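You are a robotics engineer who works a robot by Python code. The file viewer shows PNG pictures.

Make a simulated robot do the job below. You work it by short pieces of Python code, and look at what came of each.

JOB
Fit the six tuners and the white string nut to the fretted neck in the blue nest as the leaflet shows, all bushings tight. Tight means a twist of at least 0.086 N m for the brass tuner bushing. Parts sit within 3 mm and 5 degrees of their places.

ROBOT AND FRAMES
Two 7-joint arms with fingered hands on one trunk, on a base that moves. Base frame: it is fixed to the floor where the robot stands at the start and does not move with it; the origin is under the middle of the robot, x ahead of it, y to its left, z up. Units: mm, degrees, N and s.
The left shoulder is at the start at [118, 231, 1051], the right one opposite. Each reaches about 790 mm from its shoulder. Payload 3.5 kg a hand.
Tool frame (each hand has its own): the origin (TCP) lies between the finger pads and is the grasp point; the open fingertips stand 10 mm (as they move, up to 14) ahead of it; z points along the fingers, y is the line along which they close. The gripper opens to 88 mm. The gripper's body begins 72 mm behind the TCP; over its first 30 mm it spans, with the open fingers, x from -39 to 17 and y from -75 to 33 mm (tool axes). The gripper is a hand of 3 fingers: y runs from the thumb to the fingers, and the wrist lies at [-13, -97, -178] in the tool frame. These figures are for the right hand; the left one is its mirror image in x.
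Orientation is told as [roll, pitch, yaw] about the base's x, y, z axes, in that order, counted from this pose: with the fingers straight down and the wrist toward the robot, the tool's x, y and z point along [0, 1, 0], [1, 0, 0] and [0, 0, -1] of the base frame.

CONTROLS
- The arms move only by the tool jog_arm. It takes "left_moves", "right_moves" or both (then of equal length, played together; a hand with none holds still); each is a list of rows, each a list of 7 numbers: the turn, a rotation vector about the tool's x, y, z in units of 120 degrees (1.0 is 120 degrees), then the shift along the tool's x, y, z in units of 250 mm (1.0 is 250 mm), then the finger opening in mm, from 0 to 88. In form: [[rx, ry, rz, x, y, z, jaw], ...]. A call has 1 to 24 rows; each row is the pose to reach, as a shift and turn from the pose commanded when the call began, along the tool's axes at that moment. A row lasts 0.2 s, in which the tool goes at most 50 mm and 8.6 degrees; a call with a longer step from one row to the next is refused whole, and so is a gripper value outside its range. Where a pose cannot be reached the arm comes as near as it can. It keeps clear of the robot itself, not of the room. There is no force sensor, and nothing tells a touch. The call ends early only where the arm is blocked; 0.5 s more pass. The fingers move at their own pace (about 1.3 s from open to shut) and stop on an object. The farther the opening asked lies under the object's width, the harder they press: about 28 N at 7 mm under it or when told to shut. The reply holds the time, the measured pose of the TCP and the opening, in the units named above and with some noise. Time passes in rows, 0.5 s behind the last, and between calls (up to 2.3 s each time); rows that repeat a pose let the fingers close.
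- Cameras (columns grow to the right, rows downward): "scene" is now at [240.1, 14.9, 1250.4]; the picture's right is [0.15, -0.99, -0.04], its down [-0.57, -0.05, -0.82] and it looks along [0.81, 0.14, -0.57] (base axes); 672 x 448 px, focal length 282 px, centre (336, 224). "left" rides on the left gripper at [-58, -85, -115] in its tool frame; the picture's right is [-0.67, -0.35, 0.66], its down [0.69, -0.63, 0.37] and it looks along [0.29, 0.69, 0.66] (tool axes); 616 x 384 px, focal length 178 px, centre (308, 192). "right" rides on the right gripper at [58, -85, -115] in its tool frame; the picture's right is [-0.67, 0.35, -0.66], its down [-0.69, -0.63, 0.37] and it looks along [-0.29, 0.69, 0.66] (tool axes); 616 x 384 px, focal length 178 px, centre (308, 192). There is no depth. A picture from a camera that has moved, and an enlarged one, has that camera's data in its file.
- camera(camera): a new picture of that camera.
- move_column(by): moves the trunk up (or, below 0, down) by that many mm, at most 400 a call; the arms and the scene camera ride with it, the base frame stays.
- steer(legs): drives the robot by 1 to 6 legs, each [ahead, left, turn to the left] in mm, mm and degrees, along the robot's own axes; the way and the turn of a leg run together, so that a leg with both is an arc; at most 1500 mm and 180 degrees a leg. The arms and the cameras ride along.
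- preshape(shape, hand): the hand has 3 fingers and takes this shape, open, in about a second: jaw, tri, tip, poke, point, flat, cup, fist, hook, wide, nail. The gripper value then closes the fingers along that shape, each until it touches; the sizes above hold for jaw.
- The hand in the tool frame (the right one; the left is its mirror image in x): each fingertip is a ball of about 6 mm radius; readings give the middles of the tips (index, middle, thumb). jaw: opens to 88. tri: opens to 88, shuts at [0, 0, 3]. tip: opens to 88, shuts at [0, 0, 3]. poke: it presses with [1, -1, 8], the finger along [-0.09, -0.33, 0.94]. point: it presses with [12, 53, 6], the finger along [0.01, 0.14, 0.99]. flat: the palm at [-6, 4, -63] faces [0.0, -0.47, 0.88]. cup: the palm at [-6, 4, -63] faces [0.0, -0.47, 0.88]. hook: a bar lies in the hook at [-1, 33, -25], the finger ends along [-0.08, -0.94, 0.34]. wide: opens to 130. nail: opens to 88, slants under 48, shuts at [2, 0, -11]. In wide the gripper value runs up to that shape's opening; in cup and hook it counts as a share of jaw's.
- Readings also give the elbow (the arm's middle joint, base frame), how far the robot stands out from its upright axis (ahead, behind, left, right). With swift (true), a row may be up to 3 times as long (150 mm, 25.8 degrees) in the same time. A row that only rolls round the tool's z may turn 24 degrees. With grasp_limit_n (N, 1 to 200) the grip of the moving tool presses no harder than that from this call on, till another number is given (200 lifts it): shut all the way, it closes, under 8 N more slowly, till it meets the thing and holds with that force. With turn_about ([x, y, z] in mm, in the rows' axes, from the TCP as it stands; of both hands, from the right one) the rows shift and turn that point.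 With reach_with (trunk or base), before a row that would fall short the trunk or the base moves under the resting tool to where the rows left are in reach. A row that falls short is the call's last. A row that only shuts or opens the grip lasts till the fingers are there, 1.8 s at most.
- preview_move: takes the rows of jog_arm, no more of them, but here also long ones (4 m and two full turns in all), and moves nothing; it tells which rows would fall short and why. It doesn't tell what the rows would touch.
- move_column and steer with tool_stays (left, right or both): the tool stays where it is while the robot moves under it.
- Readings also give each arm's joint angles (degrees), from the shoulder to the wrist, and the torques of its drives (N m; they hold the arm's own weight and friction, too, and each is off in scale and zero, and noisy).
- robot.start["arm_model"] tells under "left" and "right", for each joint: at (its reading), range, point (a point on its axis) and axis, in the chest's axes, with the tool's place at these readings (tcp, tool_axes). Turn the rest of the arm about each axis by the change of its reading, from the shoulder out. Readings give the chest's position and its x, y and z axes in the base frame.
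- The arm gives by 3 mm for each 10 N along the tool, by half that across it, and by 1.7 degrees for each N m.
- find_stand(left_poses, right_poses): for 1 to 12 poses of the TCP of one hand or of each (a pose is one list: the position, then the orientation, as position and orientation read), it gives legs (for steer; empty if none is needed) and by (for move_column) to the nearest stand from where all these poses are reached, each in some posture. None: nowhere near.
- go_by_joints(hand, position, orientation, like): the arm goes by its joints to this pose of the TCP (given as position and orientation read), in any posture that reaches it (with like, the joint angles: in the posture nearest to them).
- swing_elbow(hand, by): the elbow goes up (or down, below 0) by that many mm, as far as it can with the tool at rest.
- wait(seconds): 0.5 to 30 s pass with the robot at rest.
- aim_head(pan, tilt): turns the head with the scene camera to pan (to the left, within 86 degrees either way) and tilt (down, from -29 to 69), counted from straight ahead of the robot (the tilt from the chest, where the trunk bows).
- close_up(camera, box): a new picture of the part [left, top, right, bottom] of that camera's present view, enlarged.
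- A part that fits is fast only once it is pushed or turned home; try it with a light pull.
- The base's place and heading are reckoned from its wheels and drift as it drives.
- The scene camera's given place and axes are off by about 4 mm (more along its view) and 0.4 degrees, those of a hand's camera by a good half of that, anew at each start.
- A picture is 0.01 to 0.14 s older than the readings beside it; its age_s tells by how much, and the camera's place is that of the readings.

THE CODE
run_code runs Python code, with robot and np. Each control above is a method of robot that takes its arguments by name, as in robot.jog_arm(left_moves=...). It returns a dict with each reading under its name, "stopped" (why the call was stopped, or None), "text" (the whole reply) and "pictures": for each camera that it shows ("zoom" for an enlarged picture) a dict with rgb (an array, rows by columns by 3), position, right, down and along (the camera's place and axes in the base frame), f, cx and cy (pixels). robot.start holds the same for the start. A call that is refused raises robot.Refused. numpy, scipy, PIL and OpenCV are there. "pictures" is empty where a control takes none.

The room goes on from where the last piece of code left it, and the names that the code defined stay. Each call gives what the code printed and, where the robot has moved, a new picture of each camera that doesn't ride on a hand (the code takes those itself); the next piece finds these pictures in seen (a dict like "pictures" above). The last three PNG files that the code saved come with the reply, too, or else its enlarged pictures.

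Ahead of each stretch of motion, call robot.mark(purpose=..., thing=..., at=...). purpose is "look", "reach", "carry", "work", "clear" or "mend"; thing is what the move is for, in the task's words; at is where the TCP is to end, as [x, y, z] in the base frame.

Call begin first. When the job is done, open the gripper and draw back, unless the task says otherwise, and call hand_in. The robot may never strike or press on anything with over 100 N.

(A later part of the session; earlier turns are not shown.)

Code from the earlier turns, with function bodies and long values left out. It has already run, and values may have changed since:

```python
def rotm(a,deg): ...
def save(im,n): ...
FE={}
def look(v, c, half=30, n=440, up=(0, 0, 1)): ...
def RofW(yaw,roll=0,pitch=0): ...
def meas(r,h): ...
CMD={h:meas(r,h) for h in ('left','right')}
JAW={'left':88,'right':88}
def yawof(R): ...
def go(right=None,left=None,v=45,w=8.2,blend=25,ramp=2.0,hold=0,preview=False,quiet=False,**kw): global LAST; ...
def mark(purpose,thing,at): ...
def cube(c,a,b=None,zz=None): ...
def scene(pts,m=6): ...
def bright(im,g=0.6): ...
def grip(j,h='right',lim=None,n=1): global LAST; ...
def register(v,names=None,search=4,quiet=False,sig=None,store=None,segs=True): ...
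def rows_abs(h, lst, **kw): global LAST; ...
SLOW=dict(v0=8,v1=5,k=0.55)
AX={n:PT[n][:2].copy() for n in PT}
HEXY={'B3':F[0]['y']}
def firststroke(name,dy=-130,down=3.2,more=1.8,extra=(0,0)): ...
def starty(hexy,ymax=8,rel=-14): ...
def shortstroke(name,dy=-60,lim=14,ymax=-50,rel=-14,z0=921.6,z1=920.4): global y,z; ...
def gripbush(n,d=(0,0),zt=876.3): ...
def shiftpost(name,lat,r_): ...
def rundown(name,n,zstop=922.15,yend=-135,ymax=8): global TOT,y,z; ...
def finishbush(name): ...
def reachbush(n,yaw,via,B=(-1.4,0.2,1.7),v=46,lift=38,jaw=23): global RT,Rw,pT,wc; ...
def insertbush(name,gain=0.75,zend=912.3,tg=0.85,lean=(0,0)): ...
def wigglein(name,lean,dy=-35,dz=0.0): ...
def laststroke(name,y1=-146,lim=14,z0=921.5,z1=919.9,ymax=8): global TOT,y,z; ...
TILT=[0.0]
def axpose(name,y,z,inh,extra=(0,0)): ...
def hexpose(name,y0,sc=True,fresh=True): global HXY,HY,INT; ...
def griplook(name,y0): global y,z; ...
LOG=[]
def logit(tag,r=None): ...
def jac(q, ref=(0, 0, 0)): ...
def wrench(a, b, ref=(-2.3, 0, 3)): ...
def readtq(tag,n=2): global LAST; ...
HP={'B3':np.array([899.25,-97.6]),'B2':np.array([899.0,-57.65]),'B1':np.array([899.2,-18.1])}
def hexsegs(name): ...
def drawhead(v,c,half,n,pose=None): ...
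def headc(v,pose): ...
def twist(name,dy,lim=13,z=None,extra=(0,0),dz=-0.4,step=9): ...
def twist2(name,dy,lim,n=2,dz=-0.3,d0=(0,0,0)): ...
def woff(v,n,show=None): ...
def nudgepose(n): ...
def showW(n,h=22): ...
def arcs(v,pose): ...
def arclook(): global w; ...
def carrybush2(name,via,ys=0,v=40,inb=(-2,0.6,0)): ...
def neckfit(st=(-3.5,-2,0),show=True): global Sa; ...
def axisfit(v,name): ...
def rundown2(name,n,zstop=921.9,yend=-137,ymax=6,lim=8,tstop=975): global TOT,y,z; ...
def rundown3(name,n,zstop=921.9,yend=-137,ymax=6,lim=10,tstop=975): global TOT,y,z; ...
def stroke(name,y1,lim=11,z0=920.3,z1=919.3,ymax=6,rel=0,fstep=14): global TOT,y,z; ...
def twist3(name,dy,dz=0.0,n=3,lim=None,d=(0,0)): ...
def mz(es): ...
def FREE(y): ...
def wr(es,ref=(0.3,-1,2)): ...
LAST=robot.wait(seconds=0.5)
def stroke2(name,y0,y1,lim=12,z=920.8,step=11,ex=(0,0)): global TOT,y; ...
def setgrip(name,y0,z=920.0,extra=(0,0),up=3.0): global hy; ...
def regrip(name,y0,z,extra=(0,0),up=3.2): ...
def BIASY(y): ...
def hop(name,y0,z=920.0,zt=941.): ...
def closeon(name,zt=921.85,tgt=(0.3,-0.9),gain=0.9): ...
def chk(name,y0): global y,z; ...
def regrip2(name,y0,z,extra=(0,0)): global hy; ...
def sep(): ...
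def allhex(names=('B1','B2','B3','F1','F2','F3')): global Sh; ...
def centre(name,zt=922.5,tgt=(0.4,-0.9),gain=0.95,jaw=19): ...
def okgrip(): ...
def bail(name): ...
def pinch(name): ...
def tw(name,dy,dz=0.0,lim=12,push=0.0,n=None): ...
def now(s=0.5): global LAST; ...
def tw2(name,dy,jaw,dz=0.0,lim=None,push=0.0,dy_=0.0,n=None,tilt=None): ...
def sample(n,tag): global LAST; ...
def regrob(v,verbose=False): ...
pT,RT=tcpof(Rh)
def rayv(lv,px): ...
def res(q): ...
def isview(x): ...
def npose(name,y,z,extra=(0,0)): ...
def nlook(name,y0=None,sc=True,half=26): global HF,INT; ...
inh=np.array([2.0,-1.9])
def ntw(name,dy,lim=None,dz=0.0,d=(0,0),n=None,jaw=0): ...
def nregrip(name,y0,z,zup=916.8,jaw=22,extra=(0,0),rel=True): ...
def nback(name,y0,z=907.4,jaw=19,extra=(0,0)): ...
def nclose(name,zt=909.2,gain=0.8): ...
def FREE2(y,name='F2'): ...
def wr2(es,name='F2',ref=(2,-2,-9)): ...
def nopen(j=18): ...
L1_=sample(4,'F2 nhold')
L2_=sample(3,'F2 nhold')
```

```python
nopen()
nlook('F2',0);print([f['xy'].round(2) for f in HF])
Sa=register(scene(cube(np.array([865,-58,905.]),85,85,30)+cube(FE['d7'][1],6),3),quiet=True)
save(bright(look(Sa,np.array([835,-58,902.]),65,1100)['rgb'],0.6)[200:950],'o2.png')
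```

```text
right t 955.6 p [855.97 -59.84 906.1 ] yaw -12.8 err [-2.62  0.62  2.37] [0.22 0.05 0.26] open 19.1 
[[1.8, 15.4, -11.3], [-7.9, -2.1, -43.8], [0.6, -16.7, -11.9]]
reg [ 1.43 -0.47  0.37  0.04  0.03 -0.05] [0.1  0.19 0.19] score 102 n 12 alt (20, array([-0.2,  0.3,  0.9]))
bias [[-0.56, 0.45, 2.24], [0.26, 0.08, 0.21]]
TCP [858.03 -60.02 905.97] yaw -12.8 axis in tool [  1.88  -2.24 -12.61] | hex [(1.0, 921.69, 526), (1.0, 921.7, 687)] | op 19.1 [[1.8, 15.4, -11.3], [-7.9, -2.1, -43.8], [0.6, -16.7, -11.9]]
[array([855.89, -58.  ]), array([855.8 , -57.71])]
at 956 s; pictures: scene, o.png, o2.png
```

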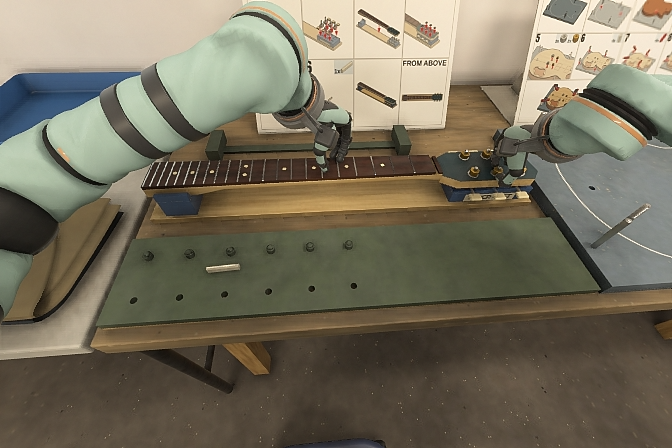

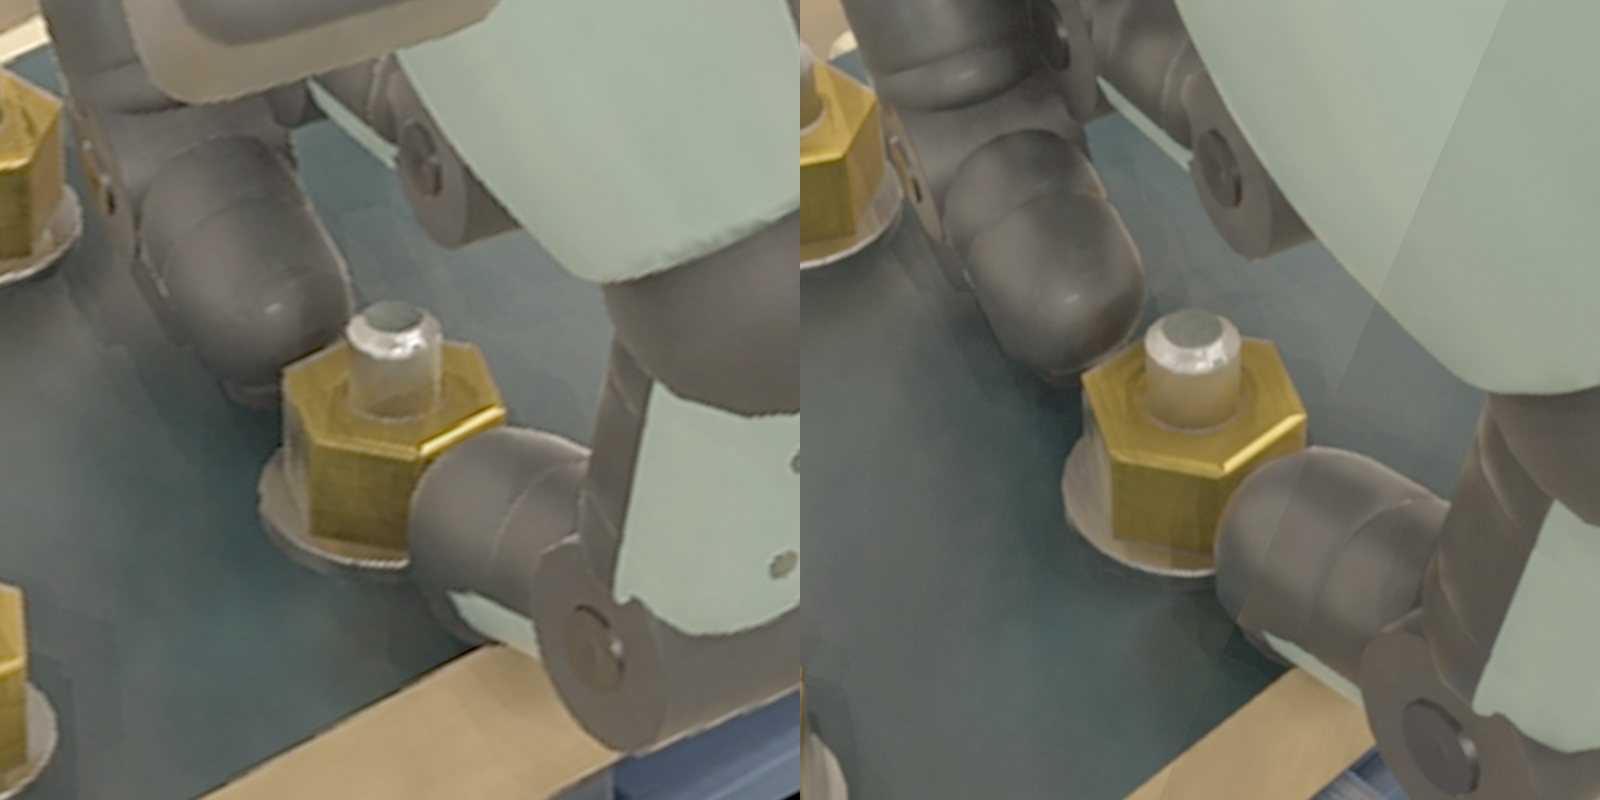

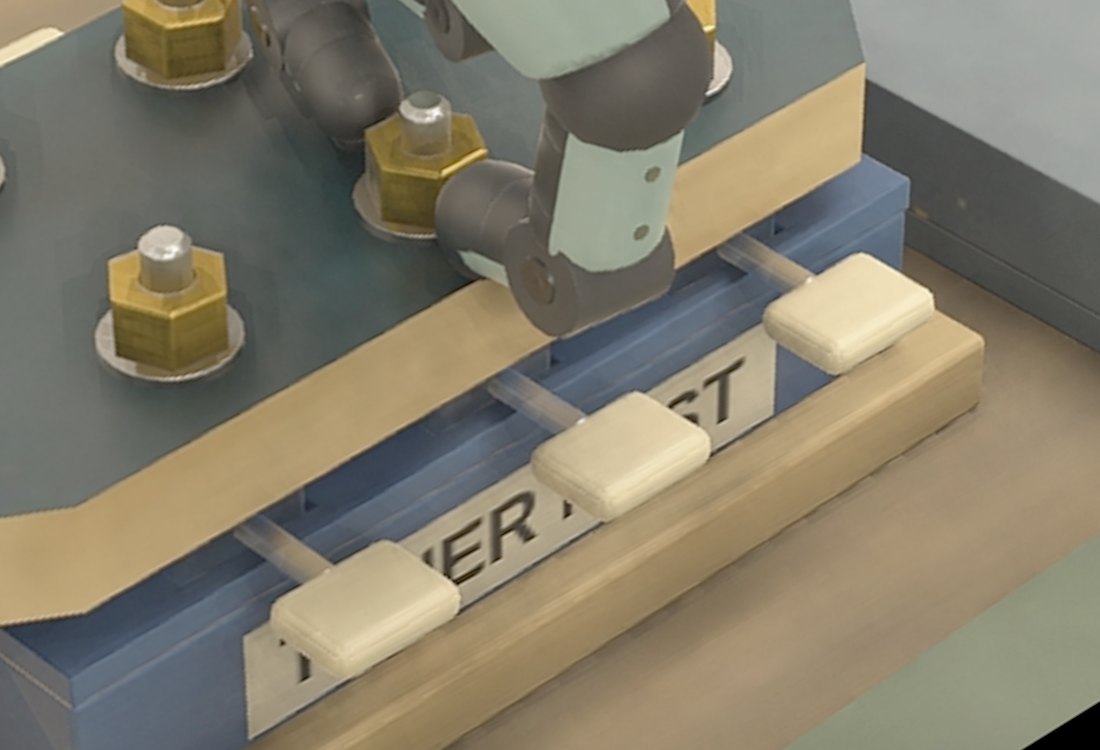

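```python
HEXY['F2']=-179.;HP['F2']=np.array([855.85,-57.85]);hexsegs('F2');DONE={'F2':-179.}
def nhop(name,y0,z=907.3,zt=924.,jaw=19,extra=(0.25,0.4)):
    p0,R0=CMD['right'];ya=yawof(R0);pe,Re=npose(name,y0,z,extra)
    mark('reach','brass tuner bushing',pe)
    R=lambda t:RofW(ya+(y0-ya)*t)@rotm([1,0,0],TILT[0])
    go(right=[(np.r_[p0[:2],zt+3],R(0.0),jaw),(np.r_[pe[:2],zt+3],R(1.0),jaw),(pe,Re,jaw)],v=24,blend=6,ramp=0.7)
    logit(name+' nfree');print(LAST['right_joint torques']);nlook(name);print([f['xy'].round(2) for f in HF])
AX['F3']=np.array([855.6,-97.55]); print(SLOW)
nhop('F3',-16.5)
```

```text
{'v0': 8, 'v1': 5, 'k': 0.55}
right t 957.2 p [856.78 -99.7  909.7 ] yaw -16.4 err [-1.27  0.09  2.4 ] [-0.2   0.37  0.14] open 19.2 
[10.25, -0.53, 6.73, -1.56, -0.44, -0.28, 0.03]
reg [ 0.23  0.72 -0.04  0.02  0.01 -0.1 ] [0.08 0.18 0.15] score 140 n 15 alt None
bias [[-1.15, 0.44, 1.75], [-0.18, 0.39, 0.04]]
TCP [856.91 -99.36 909.05] yaw -16.4 axis in tool [ 1.32 -1.49 -9.5 ] | hex [(-135.0, 921.87, 549), (-134.5, 921.93, 837)] | op 19.2 [[1.8, 15.4, -11.3], [-6.7, -4.0, -40.3], [0.6, -16.7, -11.9]]
[array([856.21, -98.17]), array([856.18, -97.74])]
at 957 s; pictures: scene, o.png
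```

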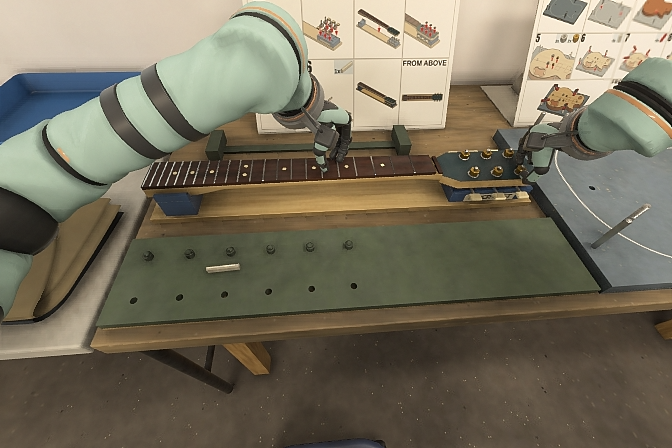

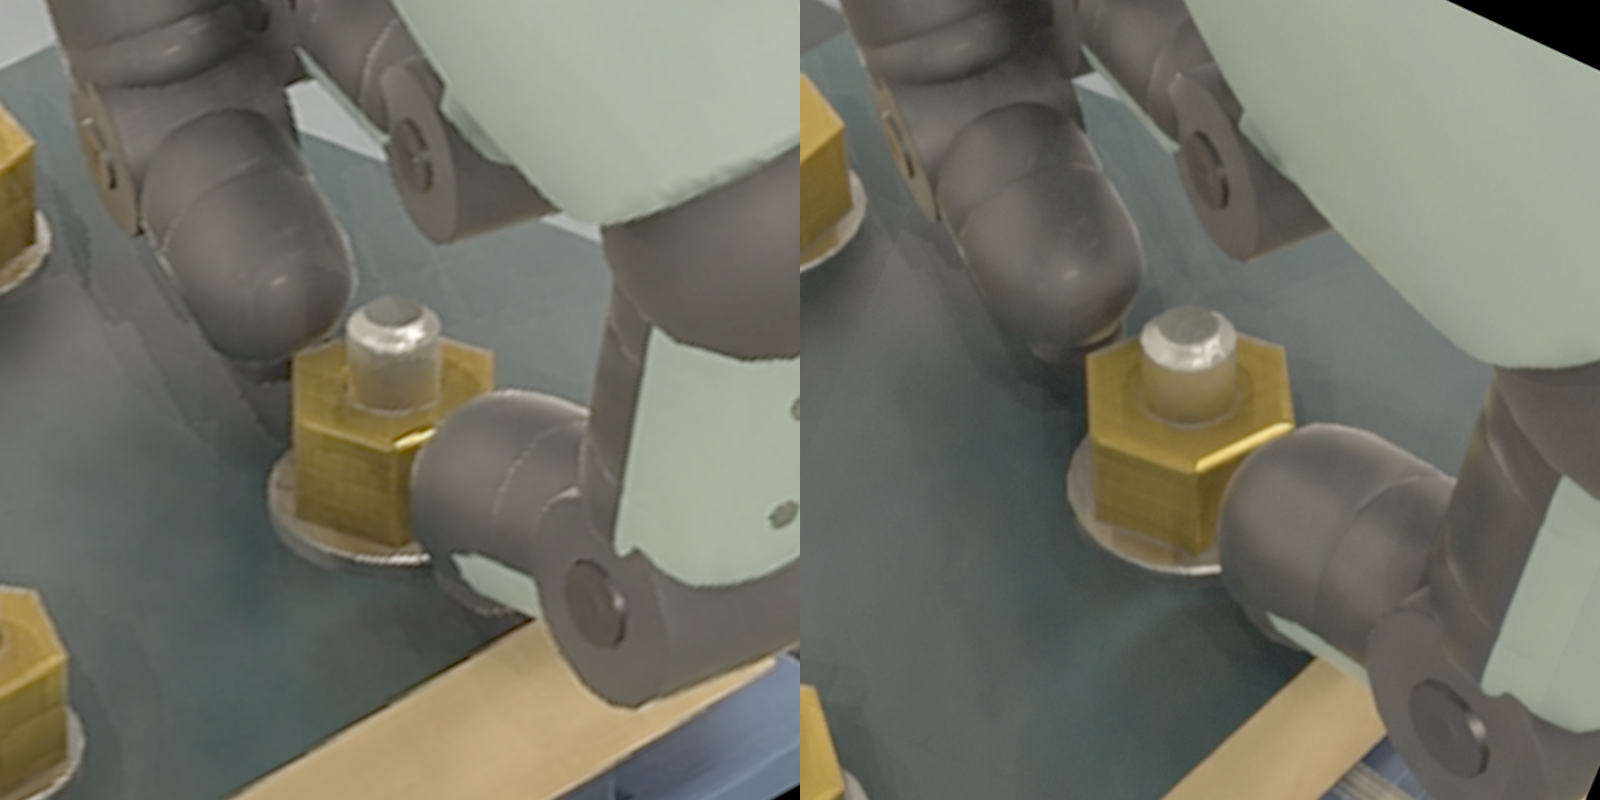

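```python
AX['F3']=np.array([855.8,-97.7]);INT=RT.T@(np.r_[AX['F3'],918.5]-pT)
def ntw(name,dy,lim=None,dz=0.0,d=(0,0),n=None,jaw=0,pre=0):
    p0,R0=CMD['right'];y0=yawof(R0);e=p0-npose(name,y0,p0[2])[0];rows=[];n=n or max(1,int(np.ceil(abs(dy)/8.0)))
    dd=RofW(y0+dy)@np.r_[d,0];fr=np.r_[np.arange(1,pre+1)*0.4/abs(dy),pre*0.4/abs(dy)+(1-pre*0.4/abs(dy))*np.arange(1,n+1)/n]
    for f in fr:
        p,R=npose(name,y0+dy*f,p0[2]+dz*f);rows.append((p+e+dd*f,R,jaw))
    mark('work','brass tuner bushing',rows[-1][0])
    r=rows_abs('right',rows,**({} if lim is None else dict(grasp_limit_n=lim)));logit(name+' ntwist')
    print('   ',LAST['right_fingertips'][::2],'sep %.1f'%sep(),LAST['right_joint torques']);return r
def FREE3(y,name):
    # F2's curve over yaw, shifted by this bushing's own free readings
    t=FREE2(y,'F2')[0][0]['t'].copy();E=[e for e in LOG if e['tag']==name+' nfree']
    if name!='F2' and E:
        d=np.mean([e['t']-FREE2(yawof(e['R']),'F2')[0][0]['t'] for e in E],0);d[6]=0;d[4:6]*=len(E)/(len(E)+0.7);t+=d
    return [dict(t=t)]
def wr3(es,name): return wrench(es,FREE3(yawof(es[0]['R']),name),ref=(2,-2,-9))[0].round(3)[[0,1,2,5]]
if nclose('F3',zt=909.3):
    ntw('F3',-1,dz=-3.1,n=2)
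    ntw('F3',-13,lim=15,pre=3,n=2);print(wr3(LOG[-1:],'F3'))
nlook('F3',-22)
```

```text
right t 958.4 p [ 857.6  -100.26  908.3 ] yaw -16.5 err [-0.77  0.27  0.78] [-0.01  0.32  0.05] open 10.6 
   closed [[2.7, 8.8, -11.5], [-7.0, -2.5, -41.8], [2.3, -13.2, -12.6]] sep 22.0 OK
right t 959.1 p [857.43 -99.88 907.8 ] yaw -17.3 err [-0.92  0.66  3.38] [-0.07  0.13  0.25] open 9.3 
    [[2.7, 8.8, -11.5], [2.3, -13.2, -12.6]] sep 22.0 [7.13, -1.5, 4.28, -0.27, 0.37, 0.09, -0.01]
right t 960.4 p [ 857.09 -100.25  907.5 ] yaw -30.0 err [-0.81  0.41  3.08] [ 0.21 -0.24  0.56] open 8.6 
    [[3.0, 8.8, -11.2], [0.7, -11.6, -11.2]] sep 20.4 [8.3, -1.12, 5.22, -1.21, -0.03, -0.26, 0.02]
[ 1.663  1.112  6.225 -0.003]
reg [ 0.06  0.1   0.61 -0.08  0.1   0.1 ] [0.11 0.15 0.14] score 131 n 15 alt None
bias [[-0.62, 0.35, 4.33], [0.13, -0.13, 0.66]]
TCP [ 857.29 -100.31  908.75] yaw -29.8 axis in tool [ 1.55 -2.24 -9.83] | hex [(-15.0, 921.97, 289), (-23.5, 921.46, 419)] | op 8.6 [[3.0, 8.8, -11.2], [-7.4, -2.0, -48.7], [0.7, -11.6, -11.2]]
at 960 s; pictures: scene, o.png
```

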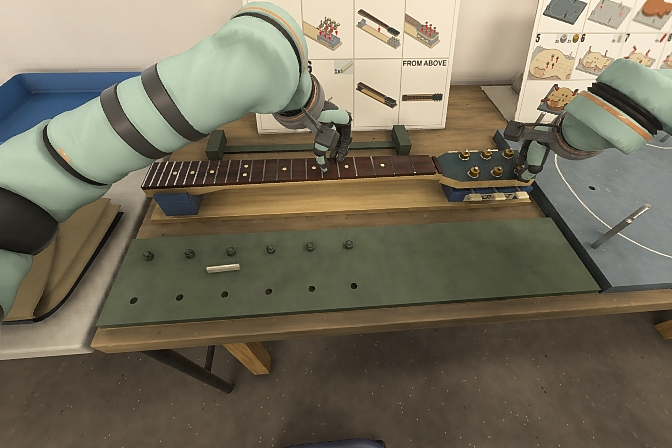

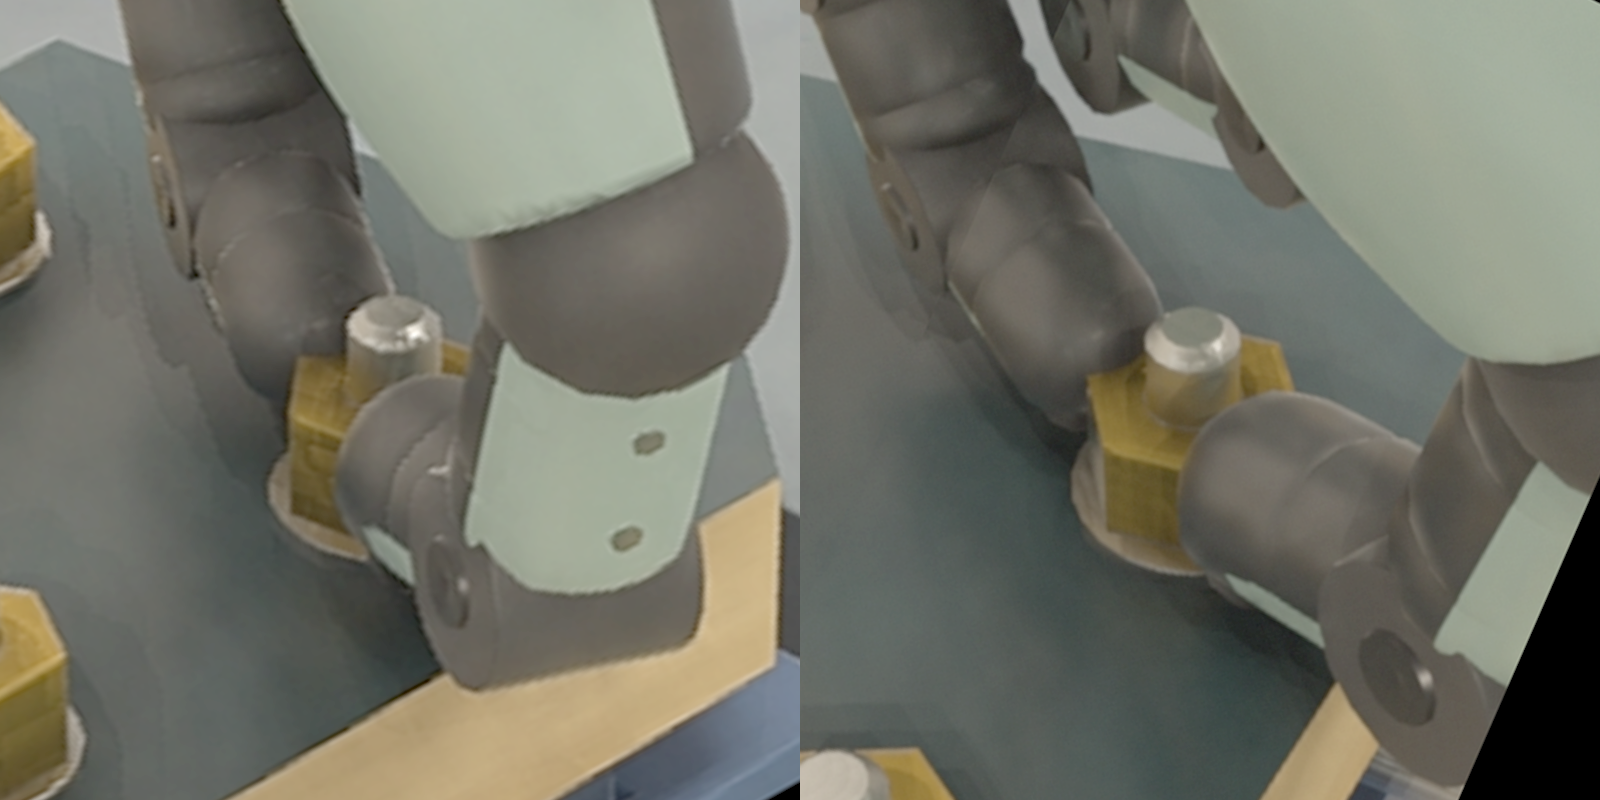

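```python
def nsteps(name,yend,step=12,relstop=11,lim=None):
    while yawof(CMD['right'][1])>yend+2:
        y0=yawof(CMD['right'][1]);ntw(name,max(-step,yend-y0),lim=lim);w=wr3(LOG[-1:],name);y1=yawof(CMD['right'][1])
        nlook(name,y1+8,sc=False);rel=(HF[0]['y']-yawof(RT)+20)%60-20;t=LAST['right_fingertips']
        print('   ==> rel %.1f'%rel,'wrench',w,'thumb x',t[2][0],'TCP z %.2f'%pT[2])
        if rel>=relstop or sep()<18 or not 907.2<pT[2]<910.3: break
    return rel
rel=nsteps('F3',-64,step=11.5)
```

```text
right t 961.2 p [ 856.56 -100.15  909.  ] yaw -41.8 err [-0.92  0.49  4.58] [-0.01  0.14  0.25] open 7.7 
    [[4.2, 8.2, -11.4], [1.2, -11.4, -12.3]] sep 19.6 [9.34, -1.21, 4.58, -0.13, 0.5, 0.3, 0.06]
reg [ 0.12  0.26 -0.19 -0.12  0.02 -0.  ] [0.13 0.15 0.12] score 132 n 14 alt (69, array([ 2.2, -1.6, -1.1]))
bias [[-0.86, 0.48, 4.35], [-0.13, 0.16, 0.24]]
TCP [ 856.63 -100.16  908.76] yaw -41.8 axis in tool [ 1.25 -1.92 -9.81] | hex [(-32.5, 921.43, 353)] | op 7.7 [[4.2, 8.2, -11.4], [-7.4, -2.0, -48.7], [1.2, -11.4, -12.3]]
   ==> rel 9.3 wrench [-0.626 -3.299  4.605  0.169] thumb x 1.2 TCP z 908.76
right t 961.9 p [858.45 -99.38 909.7 ] yaw -53.0 err [1.36 1.12 5.28] [ 0.04 -0.22  0.56] open 6.2 
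    [[2.7, 7.6, -11.1], [1.2, -11.4, -12.3]] sep 19.0 [8.01, -0.49, 2.51, 0.66, 1.32, 1.44, -0.17]
reg [-0.56 -0.43 -0.41 -0.06 -0.04 -0.13] [0.14 0.11 0.09] score 138 n 13 alt (110, array([-0.5, -0.3,  0.2]))
bias [[0.43, 1.25, 4.55], [-0.02, -0.26, 0.42]]
TCP [857.53 -99.25 908.97] yaw -53.1 axis in tool [-0.42 -1.91 -9.61] | hex [(-52.0, 920.76, 316)] | op 6.2 [[2.7, 7.6, -11.1], [-6.9, -1.4, -49.6], [1.2, -11.4, -12.3]]
   ==> rel 1.1 wrench [-8.093 -5.053  5.78   0.162] thumb x 1.2 TCP z 908.97
right t 963.0 p [856.47 -97.52 912.2 ] yaw -63.9 err [-0.28  2.8   7.78] [0.09 0.04 0.05] open 3.9 
    [[5.0, 2.0, -13.5], [2.1, -6.0, -15.2]] sep 8.0 [5.83, -0.25, 1.08, 0.23, 1.37, 1.1, -0.24]
reg [-0.23 -0.43 -0.59 -0.06 -0.02  0.14] [0.17 0.12 0.08] score 120 n 15 alt None
bias [[0.05, 2.76, 6.84], [0.03, 0.03, 0.19]]
TCP [856.8  -97.57 911.25] yaw -63.8 axis in tool [-0.95 -0.07 -7.25] | hex [(-44.0, 920.97, 145)] | op 3.9 [[5.0, 2.0, -13.5], [-6.9, -1.4, -49.6], [2.1, -6.0, -15.2]]
   ==> rel 19.8 wrench [-6.306 -0.762 12.995  0.034] thumb x 2.1 TCP z 911.25
at 963 s; pictures: scene, o.png
```

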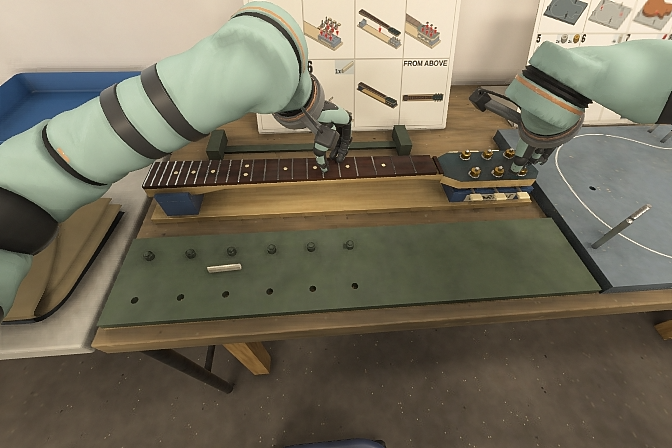

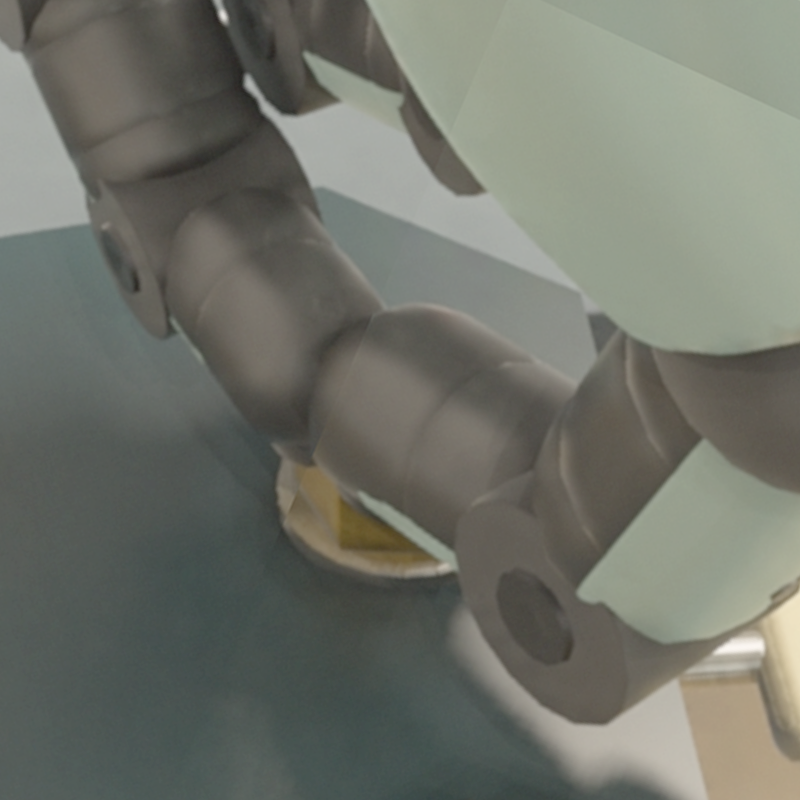

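```python
p0,R0=CMD['right'];mark('mend','brass tuner bushing',np.r_[p0[:2],908.5])
rows_abs('right',[(np.r_[p0[:2],909.5],R0,6),(np.r_[p0[:2],909.5],R0,18)],grasp_limit_n=4)
q=neckfit(st=(0,-2),show=False)
nlook('F3',-38)
```

```text
right t 964.3 p [ 855.56 -100.75  914.  ] yaw -64.0 err [-1.19 -0.43  4.5 ] [0.23 0.22 0.05] open 21.6 
neck [-0.22  0.   -0.11  0.02 -0.55  0.11] 0.72
reg [ 0.1   0.14 -1.03 -0.03 -0.04 -0.04] [0.16 0.12 0.08] score 124 n 15 alt None
bias [[-0.02, 0.14, 3.47], [0.19, 0.19, 0.01]]
TCP [ 856.73 -100.18  912.97] yaw -64.0 axis in tool [ 0.24 -2.47 -5.61] | hex [(-37.5, 921.55, 352), (-40.0, 922.07, 368)] | op 21.6 [[2.0, 15.8, -10.3], [-7.9, -3.3, -39.7], [2.5, -13.9, -13.4]]
at 964 s; pictures: scene, o.png
```

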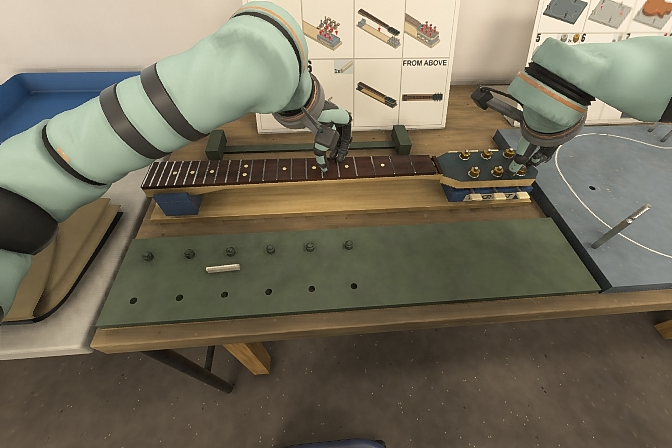

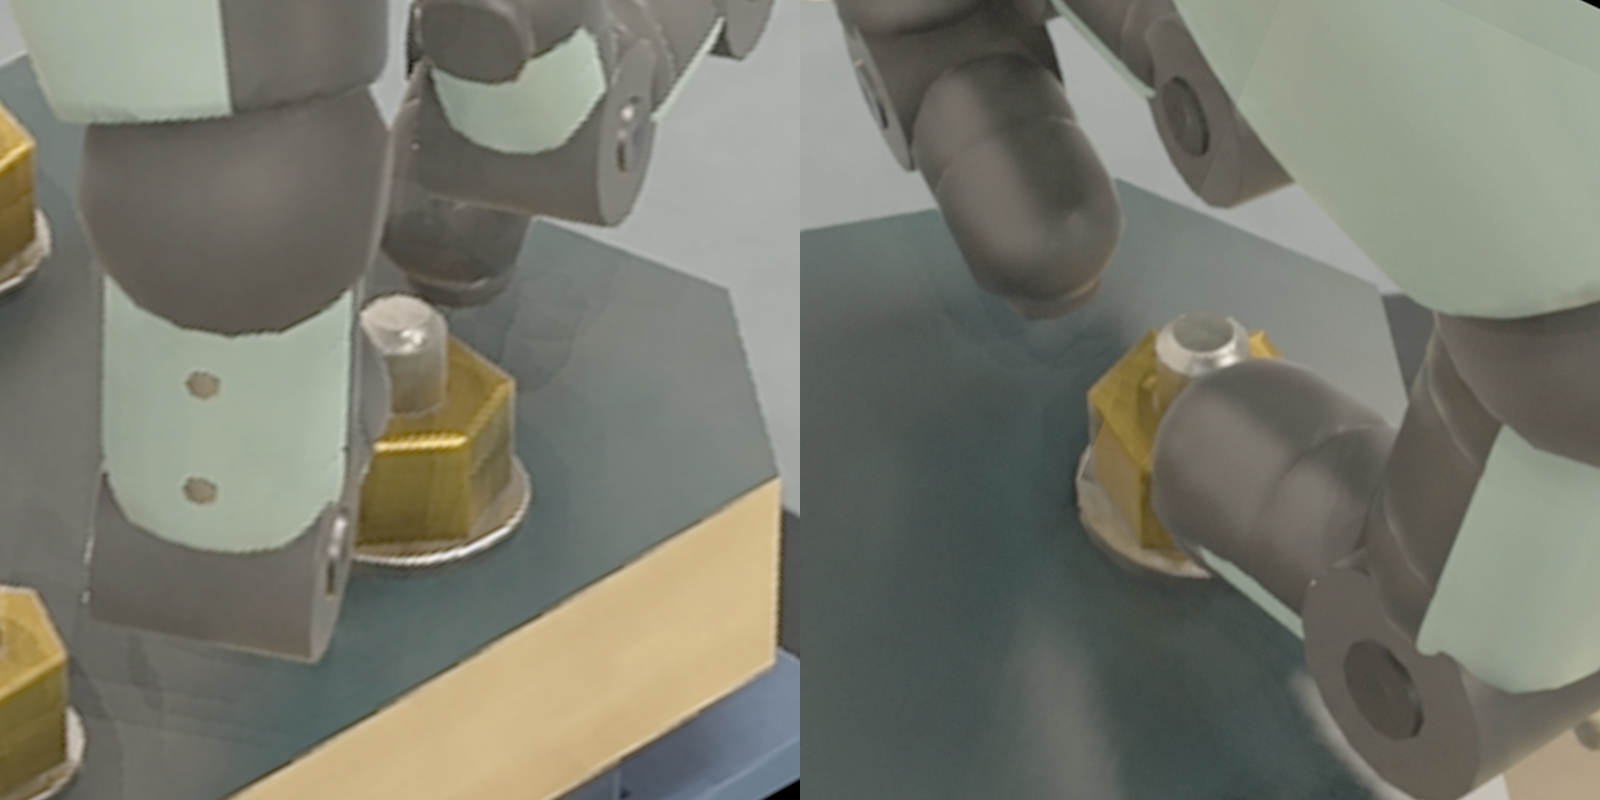

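```python
HEXY['F3']=-158.;HP['F3']=np.array([855.8,-97.7]);hexsegs('F3')
p0,R0=CMD['right'];pe,Re=npose('F3',-36,907.3,(0.25,0.2));Rm=lambda y:RofW(y)@rotm([1,0,0],TILT[0])
mark('mend','brass tuner bushing',pe)
rows_abs('right',[(np.r_[p0[:2],913.5],R0,22),(np.r_[p0[:2],914.5],Rm(-60),22),(np.r_[pe[:2],914],Rm(-48),22),(np.r_[pe[:2],912],Rm(-39),22),(np.r_[pe[:2],909],Re,22),(pe,Re,22)],grasp_limit_n=6)
logit('F3 nfree');print(LAST['right_joint torques']);nlook('F3',-38)
```

```text
Traceback (most recent call last):
  File "code399", line 4, in <module>
    rows_abs('right',[(np.r_[p0[:2],913.5],R0,22),(np.r_[p0[:2],914.5],Rm(-60),22),(np.r_[pe[:2],914],Rm(-48),22),(np.r_[pe[:2],912],Rm(-39),22),(np.r_[pe[:2],909],Re,22),(pe,Re,22)],grasp_limit_n=6)
    ~~~~~~~~^^^^^^^^^^^^^^^^^^^^^^^^^^^^^^^^^^^^^^^^^^^^^^^^^^^^^^^^^^^^^^^^^^^^^^^^^^^^^^^^^^^^^^^^^^^^^^^^^^^^^^^^^^^^^^^^^^^^^^^^^^^^^^^^^^^^^^^^^^^^^^^^^^^^^^^^^^^^^^^^^^^^^^^^^^^^^^^^^^^^^^^^^^^
  File "code56", line 6, in rows_abs
    r=robot.jog_arm(**{h+'_moves':rows},**kw);LAST=r
Refused: row 4 steps farther than a row can; nothing moved
at 964 s; pictures: scene
```

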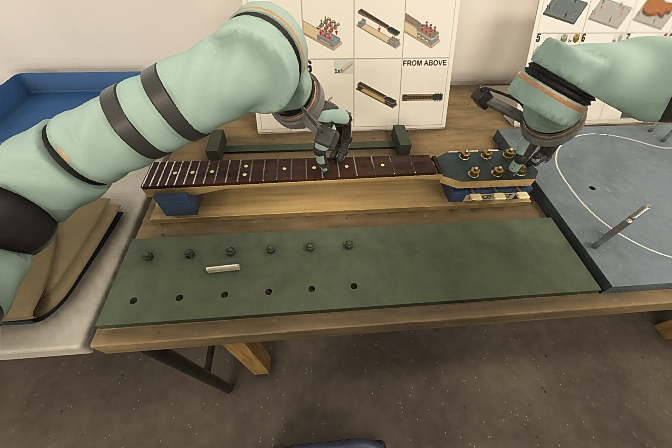

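```python
rows_abs('right',[(np.r_[p0[:2],913.5],R0,22),(np.r_[p0[:2],914.5],Rm(-59),22),(np.r_[(p0[:2]+pe[:2])/2,914.3],Rm(-51),22),(np.r_[pe[:2],913],Rm(-43),22),(np.r_[pe[:2],909.5],Rm(-37),22),(pe,Re,22)],grasp_limit_n=6)
logit('F3 nfree');print(LAST['right_joint torques']);nlook('F3',-38)
```

```text
right t 966.0 p [855.49 -99.85 908.6 ] yaw -35.9 err [-2.09  0.43  1.3 ] [-0.02  0.14  0.15] open 22.8 
[10.99, -0.98, 6.76, -2.32, -0.38, -0.2, 0.01]
reg [ 0.75  0.64  0.15 -0.08  0.09  0.01] [0.11 0.14 0.13] score 126 n 15 alt None
bias [[-1.02, 0.81, 2.51], [-0.1, 0.23, 0.16]]
TCP [856.57 -99.47 909.81] yaw -35.8 axis in tool [ 0.95 -1.37 -8.74] | hex [(-39.0, 921.96, 191), (-42.0, 922.03, 710)] | op 22.8 [[1.5, 16.8, -10.5], [-7.9, -3.3, -39.7], [1.8, -18.1, -12.5]]
at 966 s; pictures: scene, o.png
```

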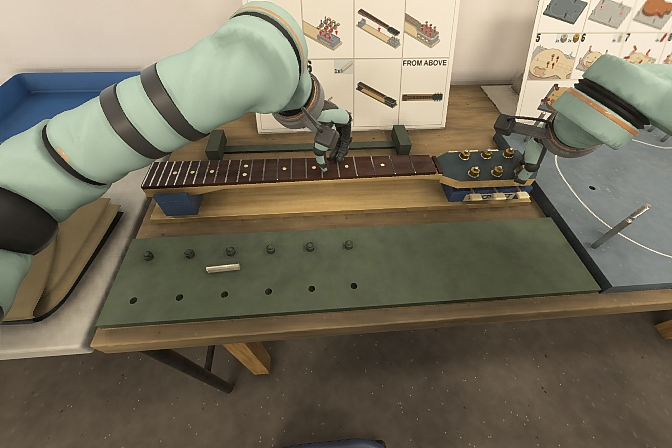

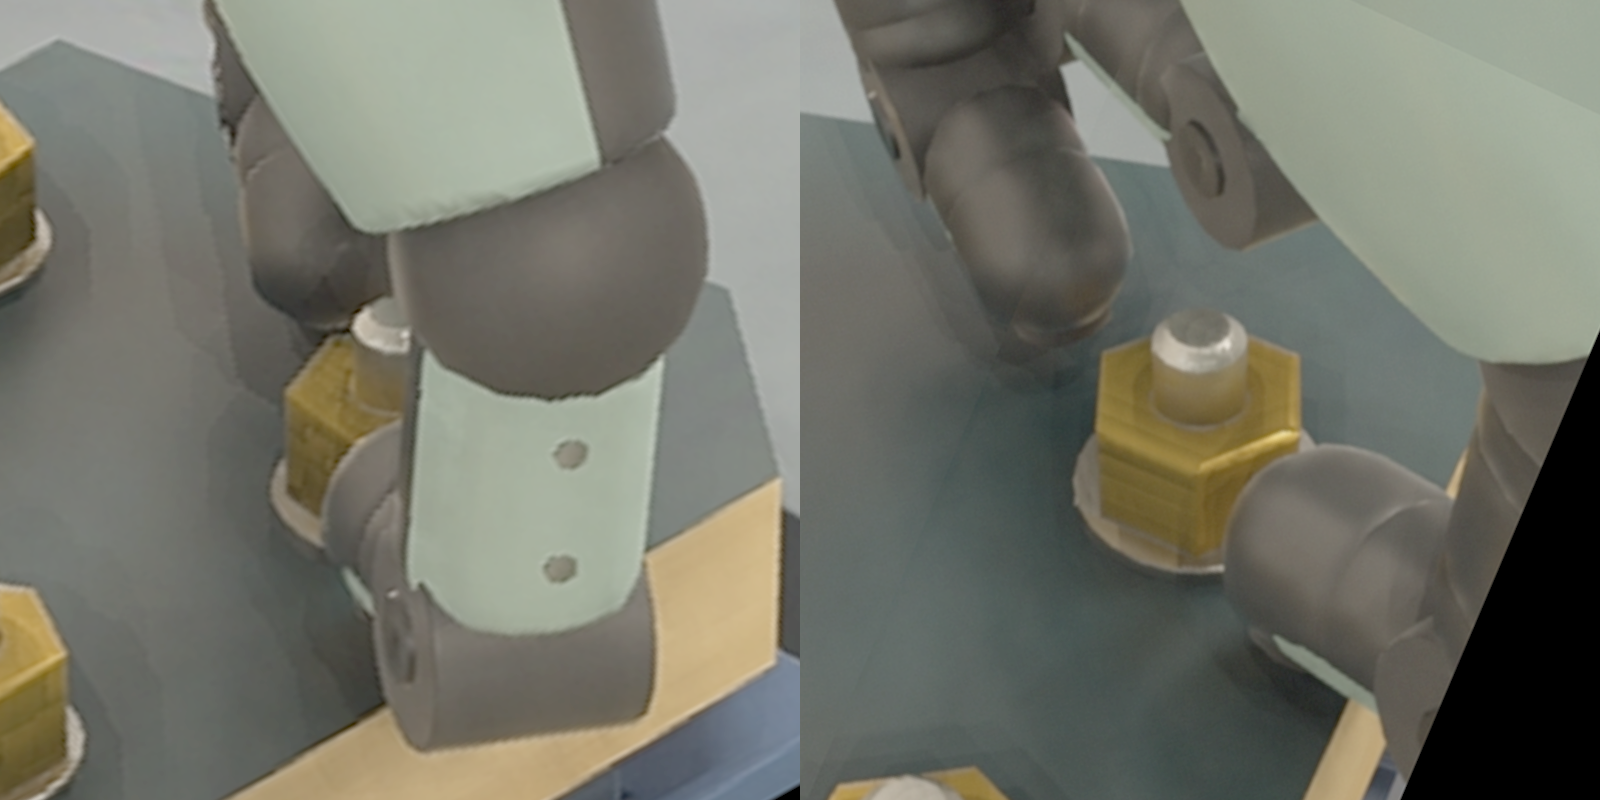

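```python
def nclose(name,zt=909.3,gain=0.8,yaw=None):
    p0,R0=CMD['right'];p1=p0+R0@np.r_[(INT[:2]-inh)*gain,0];p1[2]+=np.clip(zt-pT[2],-1.5,1.5)*0.8;R1=R0
    if yaw is not None:
        y0=yawof(R0);yaw=y0+np.clip(yaw-y0,-7.5,7.5);p1=p1+npose(name,yaw,0)[0]-npose(name,y0,0)[0];R1=npose(name,yaw,0)[1]
    mark('work','brass tuner bushing',p1);j=min(JAW['right'],19)
    rows_abs('right',[(p1,R1,j),(p1,R1,0)],grasp_limit_n=6);logit(name+' ngrip');t=LAST['right_fingertips']
    ok=sep()>18.3 and LAST['right_opening']>5 and meas(LAST,'right')[0][2]-p1[2]<4.2
    print('   closed',t,'sep %.1f'%sep(),'OK' if ok else 'BAD');return ok
HEXY['F3']=-162.;hexsegs('F3')
if nclose('F3',yaw=-41):
    ntw('F3',-1,dz=-3.1,n=2)
    ntw('F3',-12,lim=17,pre=3,n=2);g=sample(2,'F3 nhold');print(wr3(g,'F3'))
nlook('F3',-47)
```

```text
right t 967.8 p [ 856.74 -100.53  909.1 ] yaw -40.6 err [-0.51  0.66  2.19] [0.19 0.37 0.45] open 9.8 
   closed [[3.1, 9.4, -11.6], [-7.4, -2.8, -46.5], [1.1, -13.0, -11.3]] sep 22.4 OK
right t 968.6 p [ 856.4 -100.9  907.6] yaw -41.8 err [-0.81  0.28  3.79] [-0.21 -0.08  0.25] open 10.8 
    [[3.1, 9.4, -11.6], [2.4, -12.5, -12.9]] sep 21.9 [8.57, -1.52, 4.71, -1.3, 0.09, 0.04, 0.0]
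right t 969.9 p [ 856.17 -100.23  908.4 ] yaw -53.5 err [-0.63  0.81  4.59] [-0.04 -0.28  0.56] open 9.0 
    [[3.1, 9.4, -11.6], [-0.4, -12.8, -12.1]] sep 22.2 [9.84, 0.05, 3.68, -1.23, 0.33, 0.61, -0.09]
F3 nhold mean [ 9.66   0.04   3.917 -1.05   0.393  0.703 -0.063] sd [0.159 0.275 0.208 0.161 0.06  0.083 0.031]
    [[3.1, 9.4, -11.6], [-0.4, -12.8, -12.1]] sep 22.2 op 9.0 z [ 856.1 -100.3  908.4]
[-4.257 -1.352  3.92   0.094]
reg [-0.35  0.05 -0.16 -0.14 -0.03  0.1 ] [0.14 0.11 0.1 ] score 141 n 15 alt None
bias [[-0.05, 0.92, 4.54], [-0.19, -0.31, 0.36]]
TCP [ 856.76 -100.12  908.34] yaw -53.6 axis in tool [  0.68  -2.1  -10.25] | hex [(-80.0, 920.7, 0), (-42.5, 921.47, 469)] | op 9.0 [[3.1, 9.4, -11.6], [-8.2, -2.4, -49.1], [-0.4, -12.8, -12.1]]
at 971 s; pictures: scene, o.png
```

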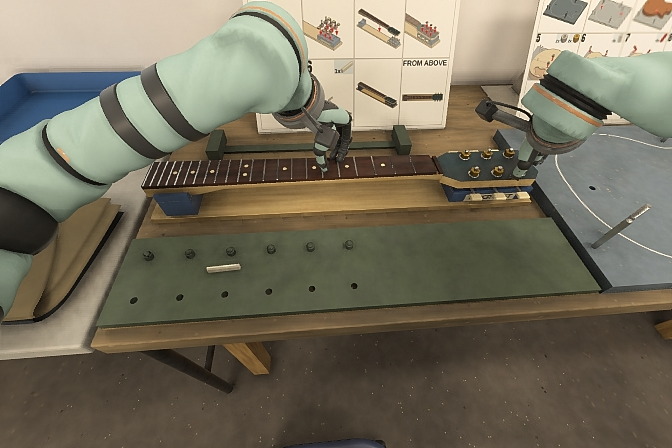

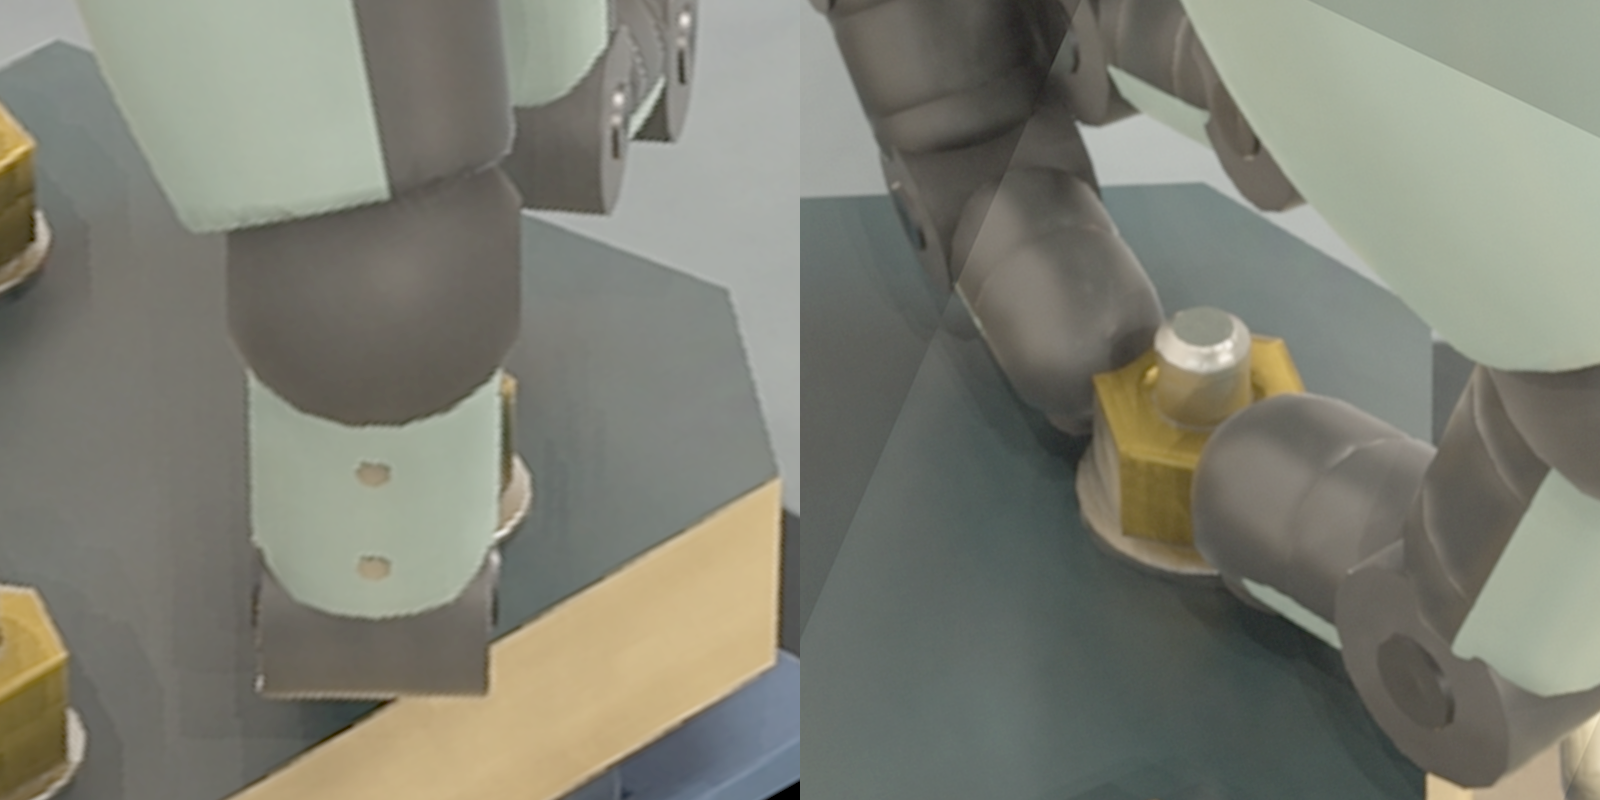

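```python
ntw('F3',-6,n=1,d=(-0.4,0));g=sample(3,'F3 nhold');print(wr3(g,'F3'))
nlook('F3',-45,sc=False)
```

```text
right t 971.6 p [ 855.27 -100.3   908.3 ] yaw -59.7 err [-0.99  0.81  4.49] [ 0.05 -0.09  0.25] open 8.2 
    [[4.3, 7.5, -11.0], [1.1, -11.0, -12.7]] sep 18.5 [8.61, -0.27, 3.61, -0.12, 1.08, 1.22, -0.15]
F3 nhold mean [ 8.548 -0.348  3.2    0.44   1.285  1.25  -0.162] sd [0.064 0.265 0.341 0.411 0.139 0.048 0.034]
    [[3.3, 6.9, -10.8], [0.8, -10.9, -12.0]] sep 17.8 op 6.1 z [857.1 -99.6 908.4]
[-7.312 -4.424  5.661  0.133]
reg [-0.38 -0.24  0.22 -0.04 -0.02 -0.11] [0.16 0.11 0.08] score 126 n 15 alt None
bias [[0.63, 1.2, 4.52], [0.15, -0.14, 0.35]]
TCP [856.89 -99.91 908.33] yaw -59.7 axis in tool [  0.21  -2.11 -10.25] | hex [(-47.0, 921.63, 280)] | op 6.1 [[3.3, 6.9, -10.8], [-7.4, -1.9, -49.1], [0.8, -10.9, -12.0]]
at 973 s; pictures: scene, o.png
```

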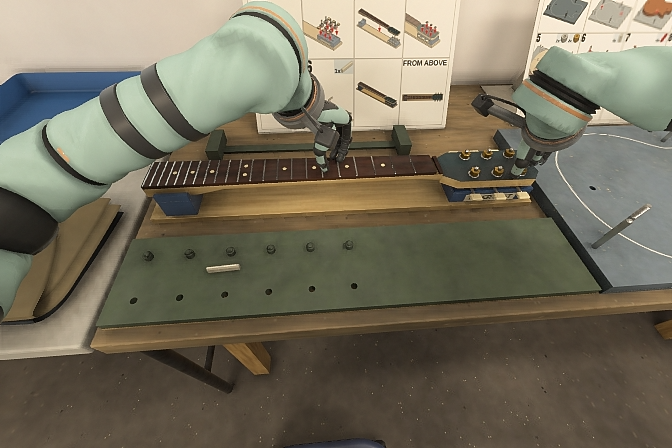

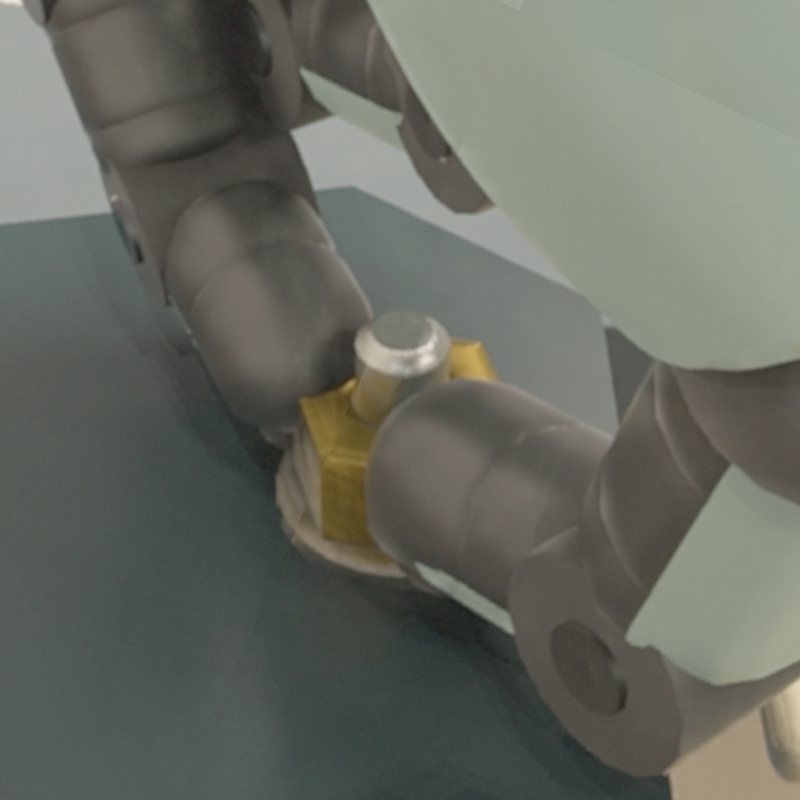

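```python
nopen(19)
nlook('F3',-46)
```

```text
right t 974.5 p [ 854.83 -100.69  906.1 ] yaw -60.0 err [-1.42  0.43  2.29] [0.09 0.05 0.05] open 20.0 
[[2.2, 16.4, -11.6], [-6.4, -2.5, -40.1], [1.4, -16.2, -12.2]]
reg [-0.5  -0.3  -0.12 -0.12  0.04  0.02] [0.15 0.11 0.08] score 128 n 15 alt None
bias [[-1.54, 0.82, 2.51], [-0.04, 0.09, 0.07]]
TCP [ 854.72 -100.29  906.32] yaw -59.9 axis in tool [  2.21  -1.28 -12.24] | hex [(-42.5, 921.73, 197), (-45.5, 921.64, 693)] | op 20.0 [[2.2, 16.4, -11.6], [-6.4, -2.5, -40.1], [1.4, -16.2, -12.2]]
at 975 s; pictures: scene, o.png
```

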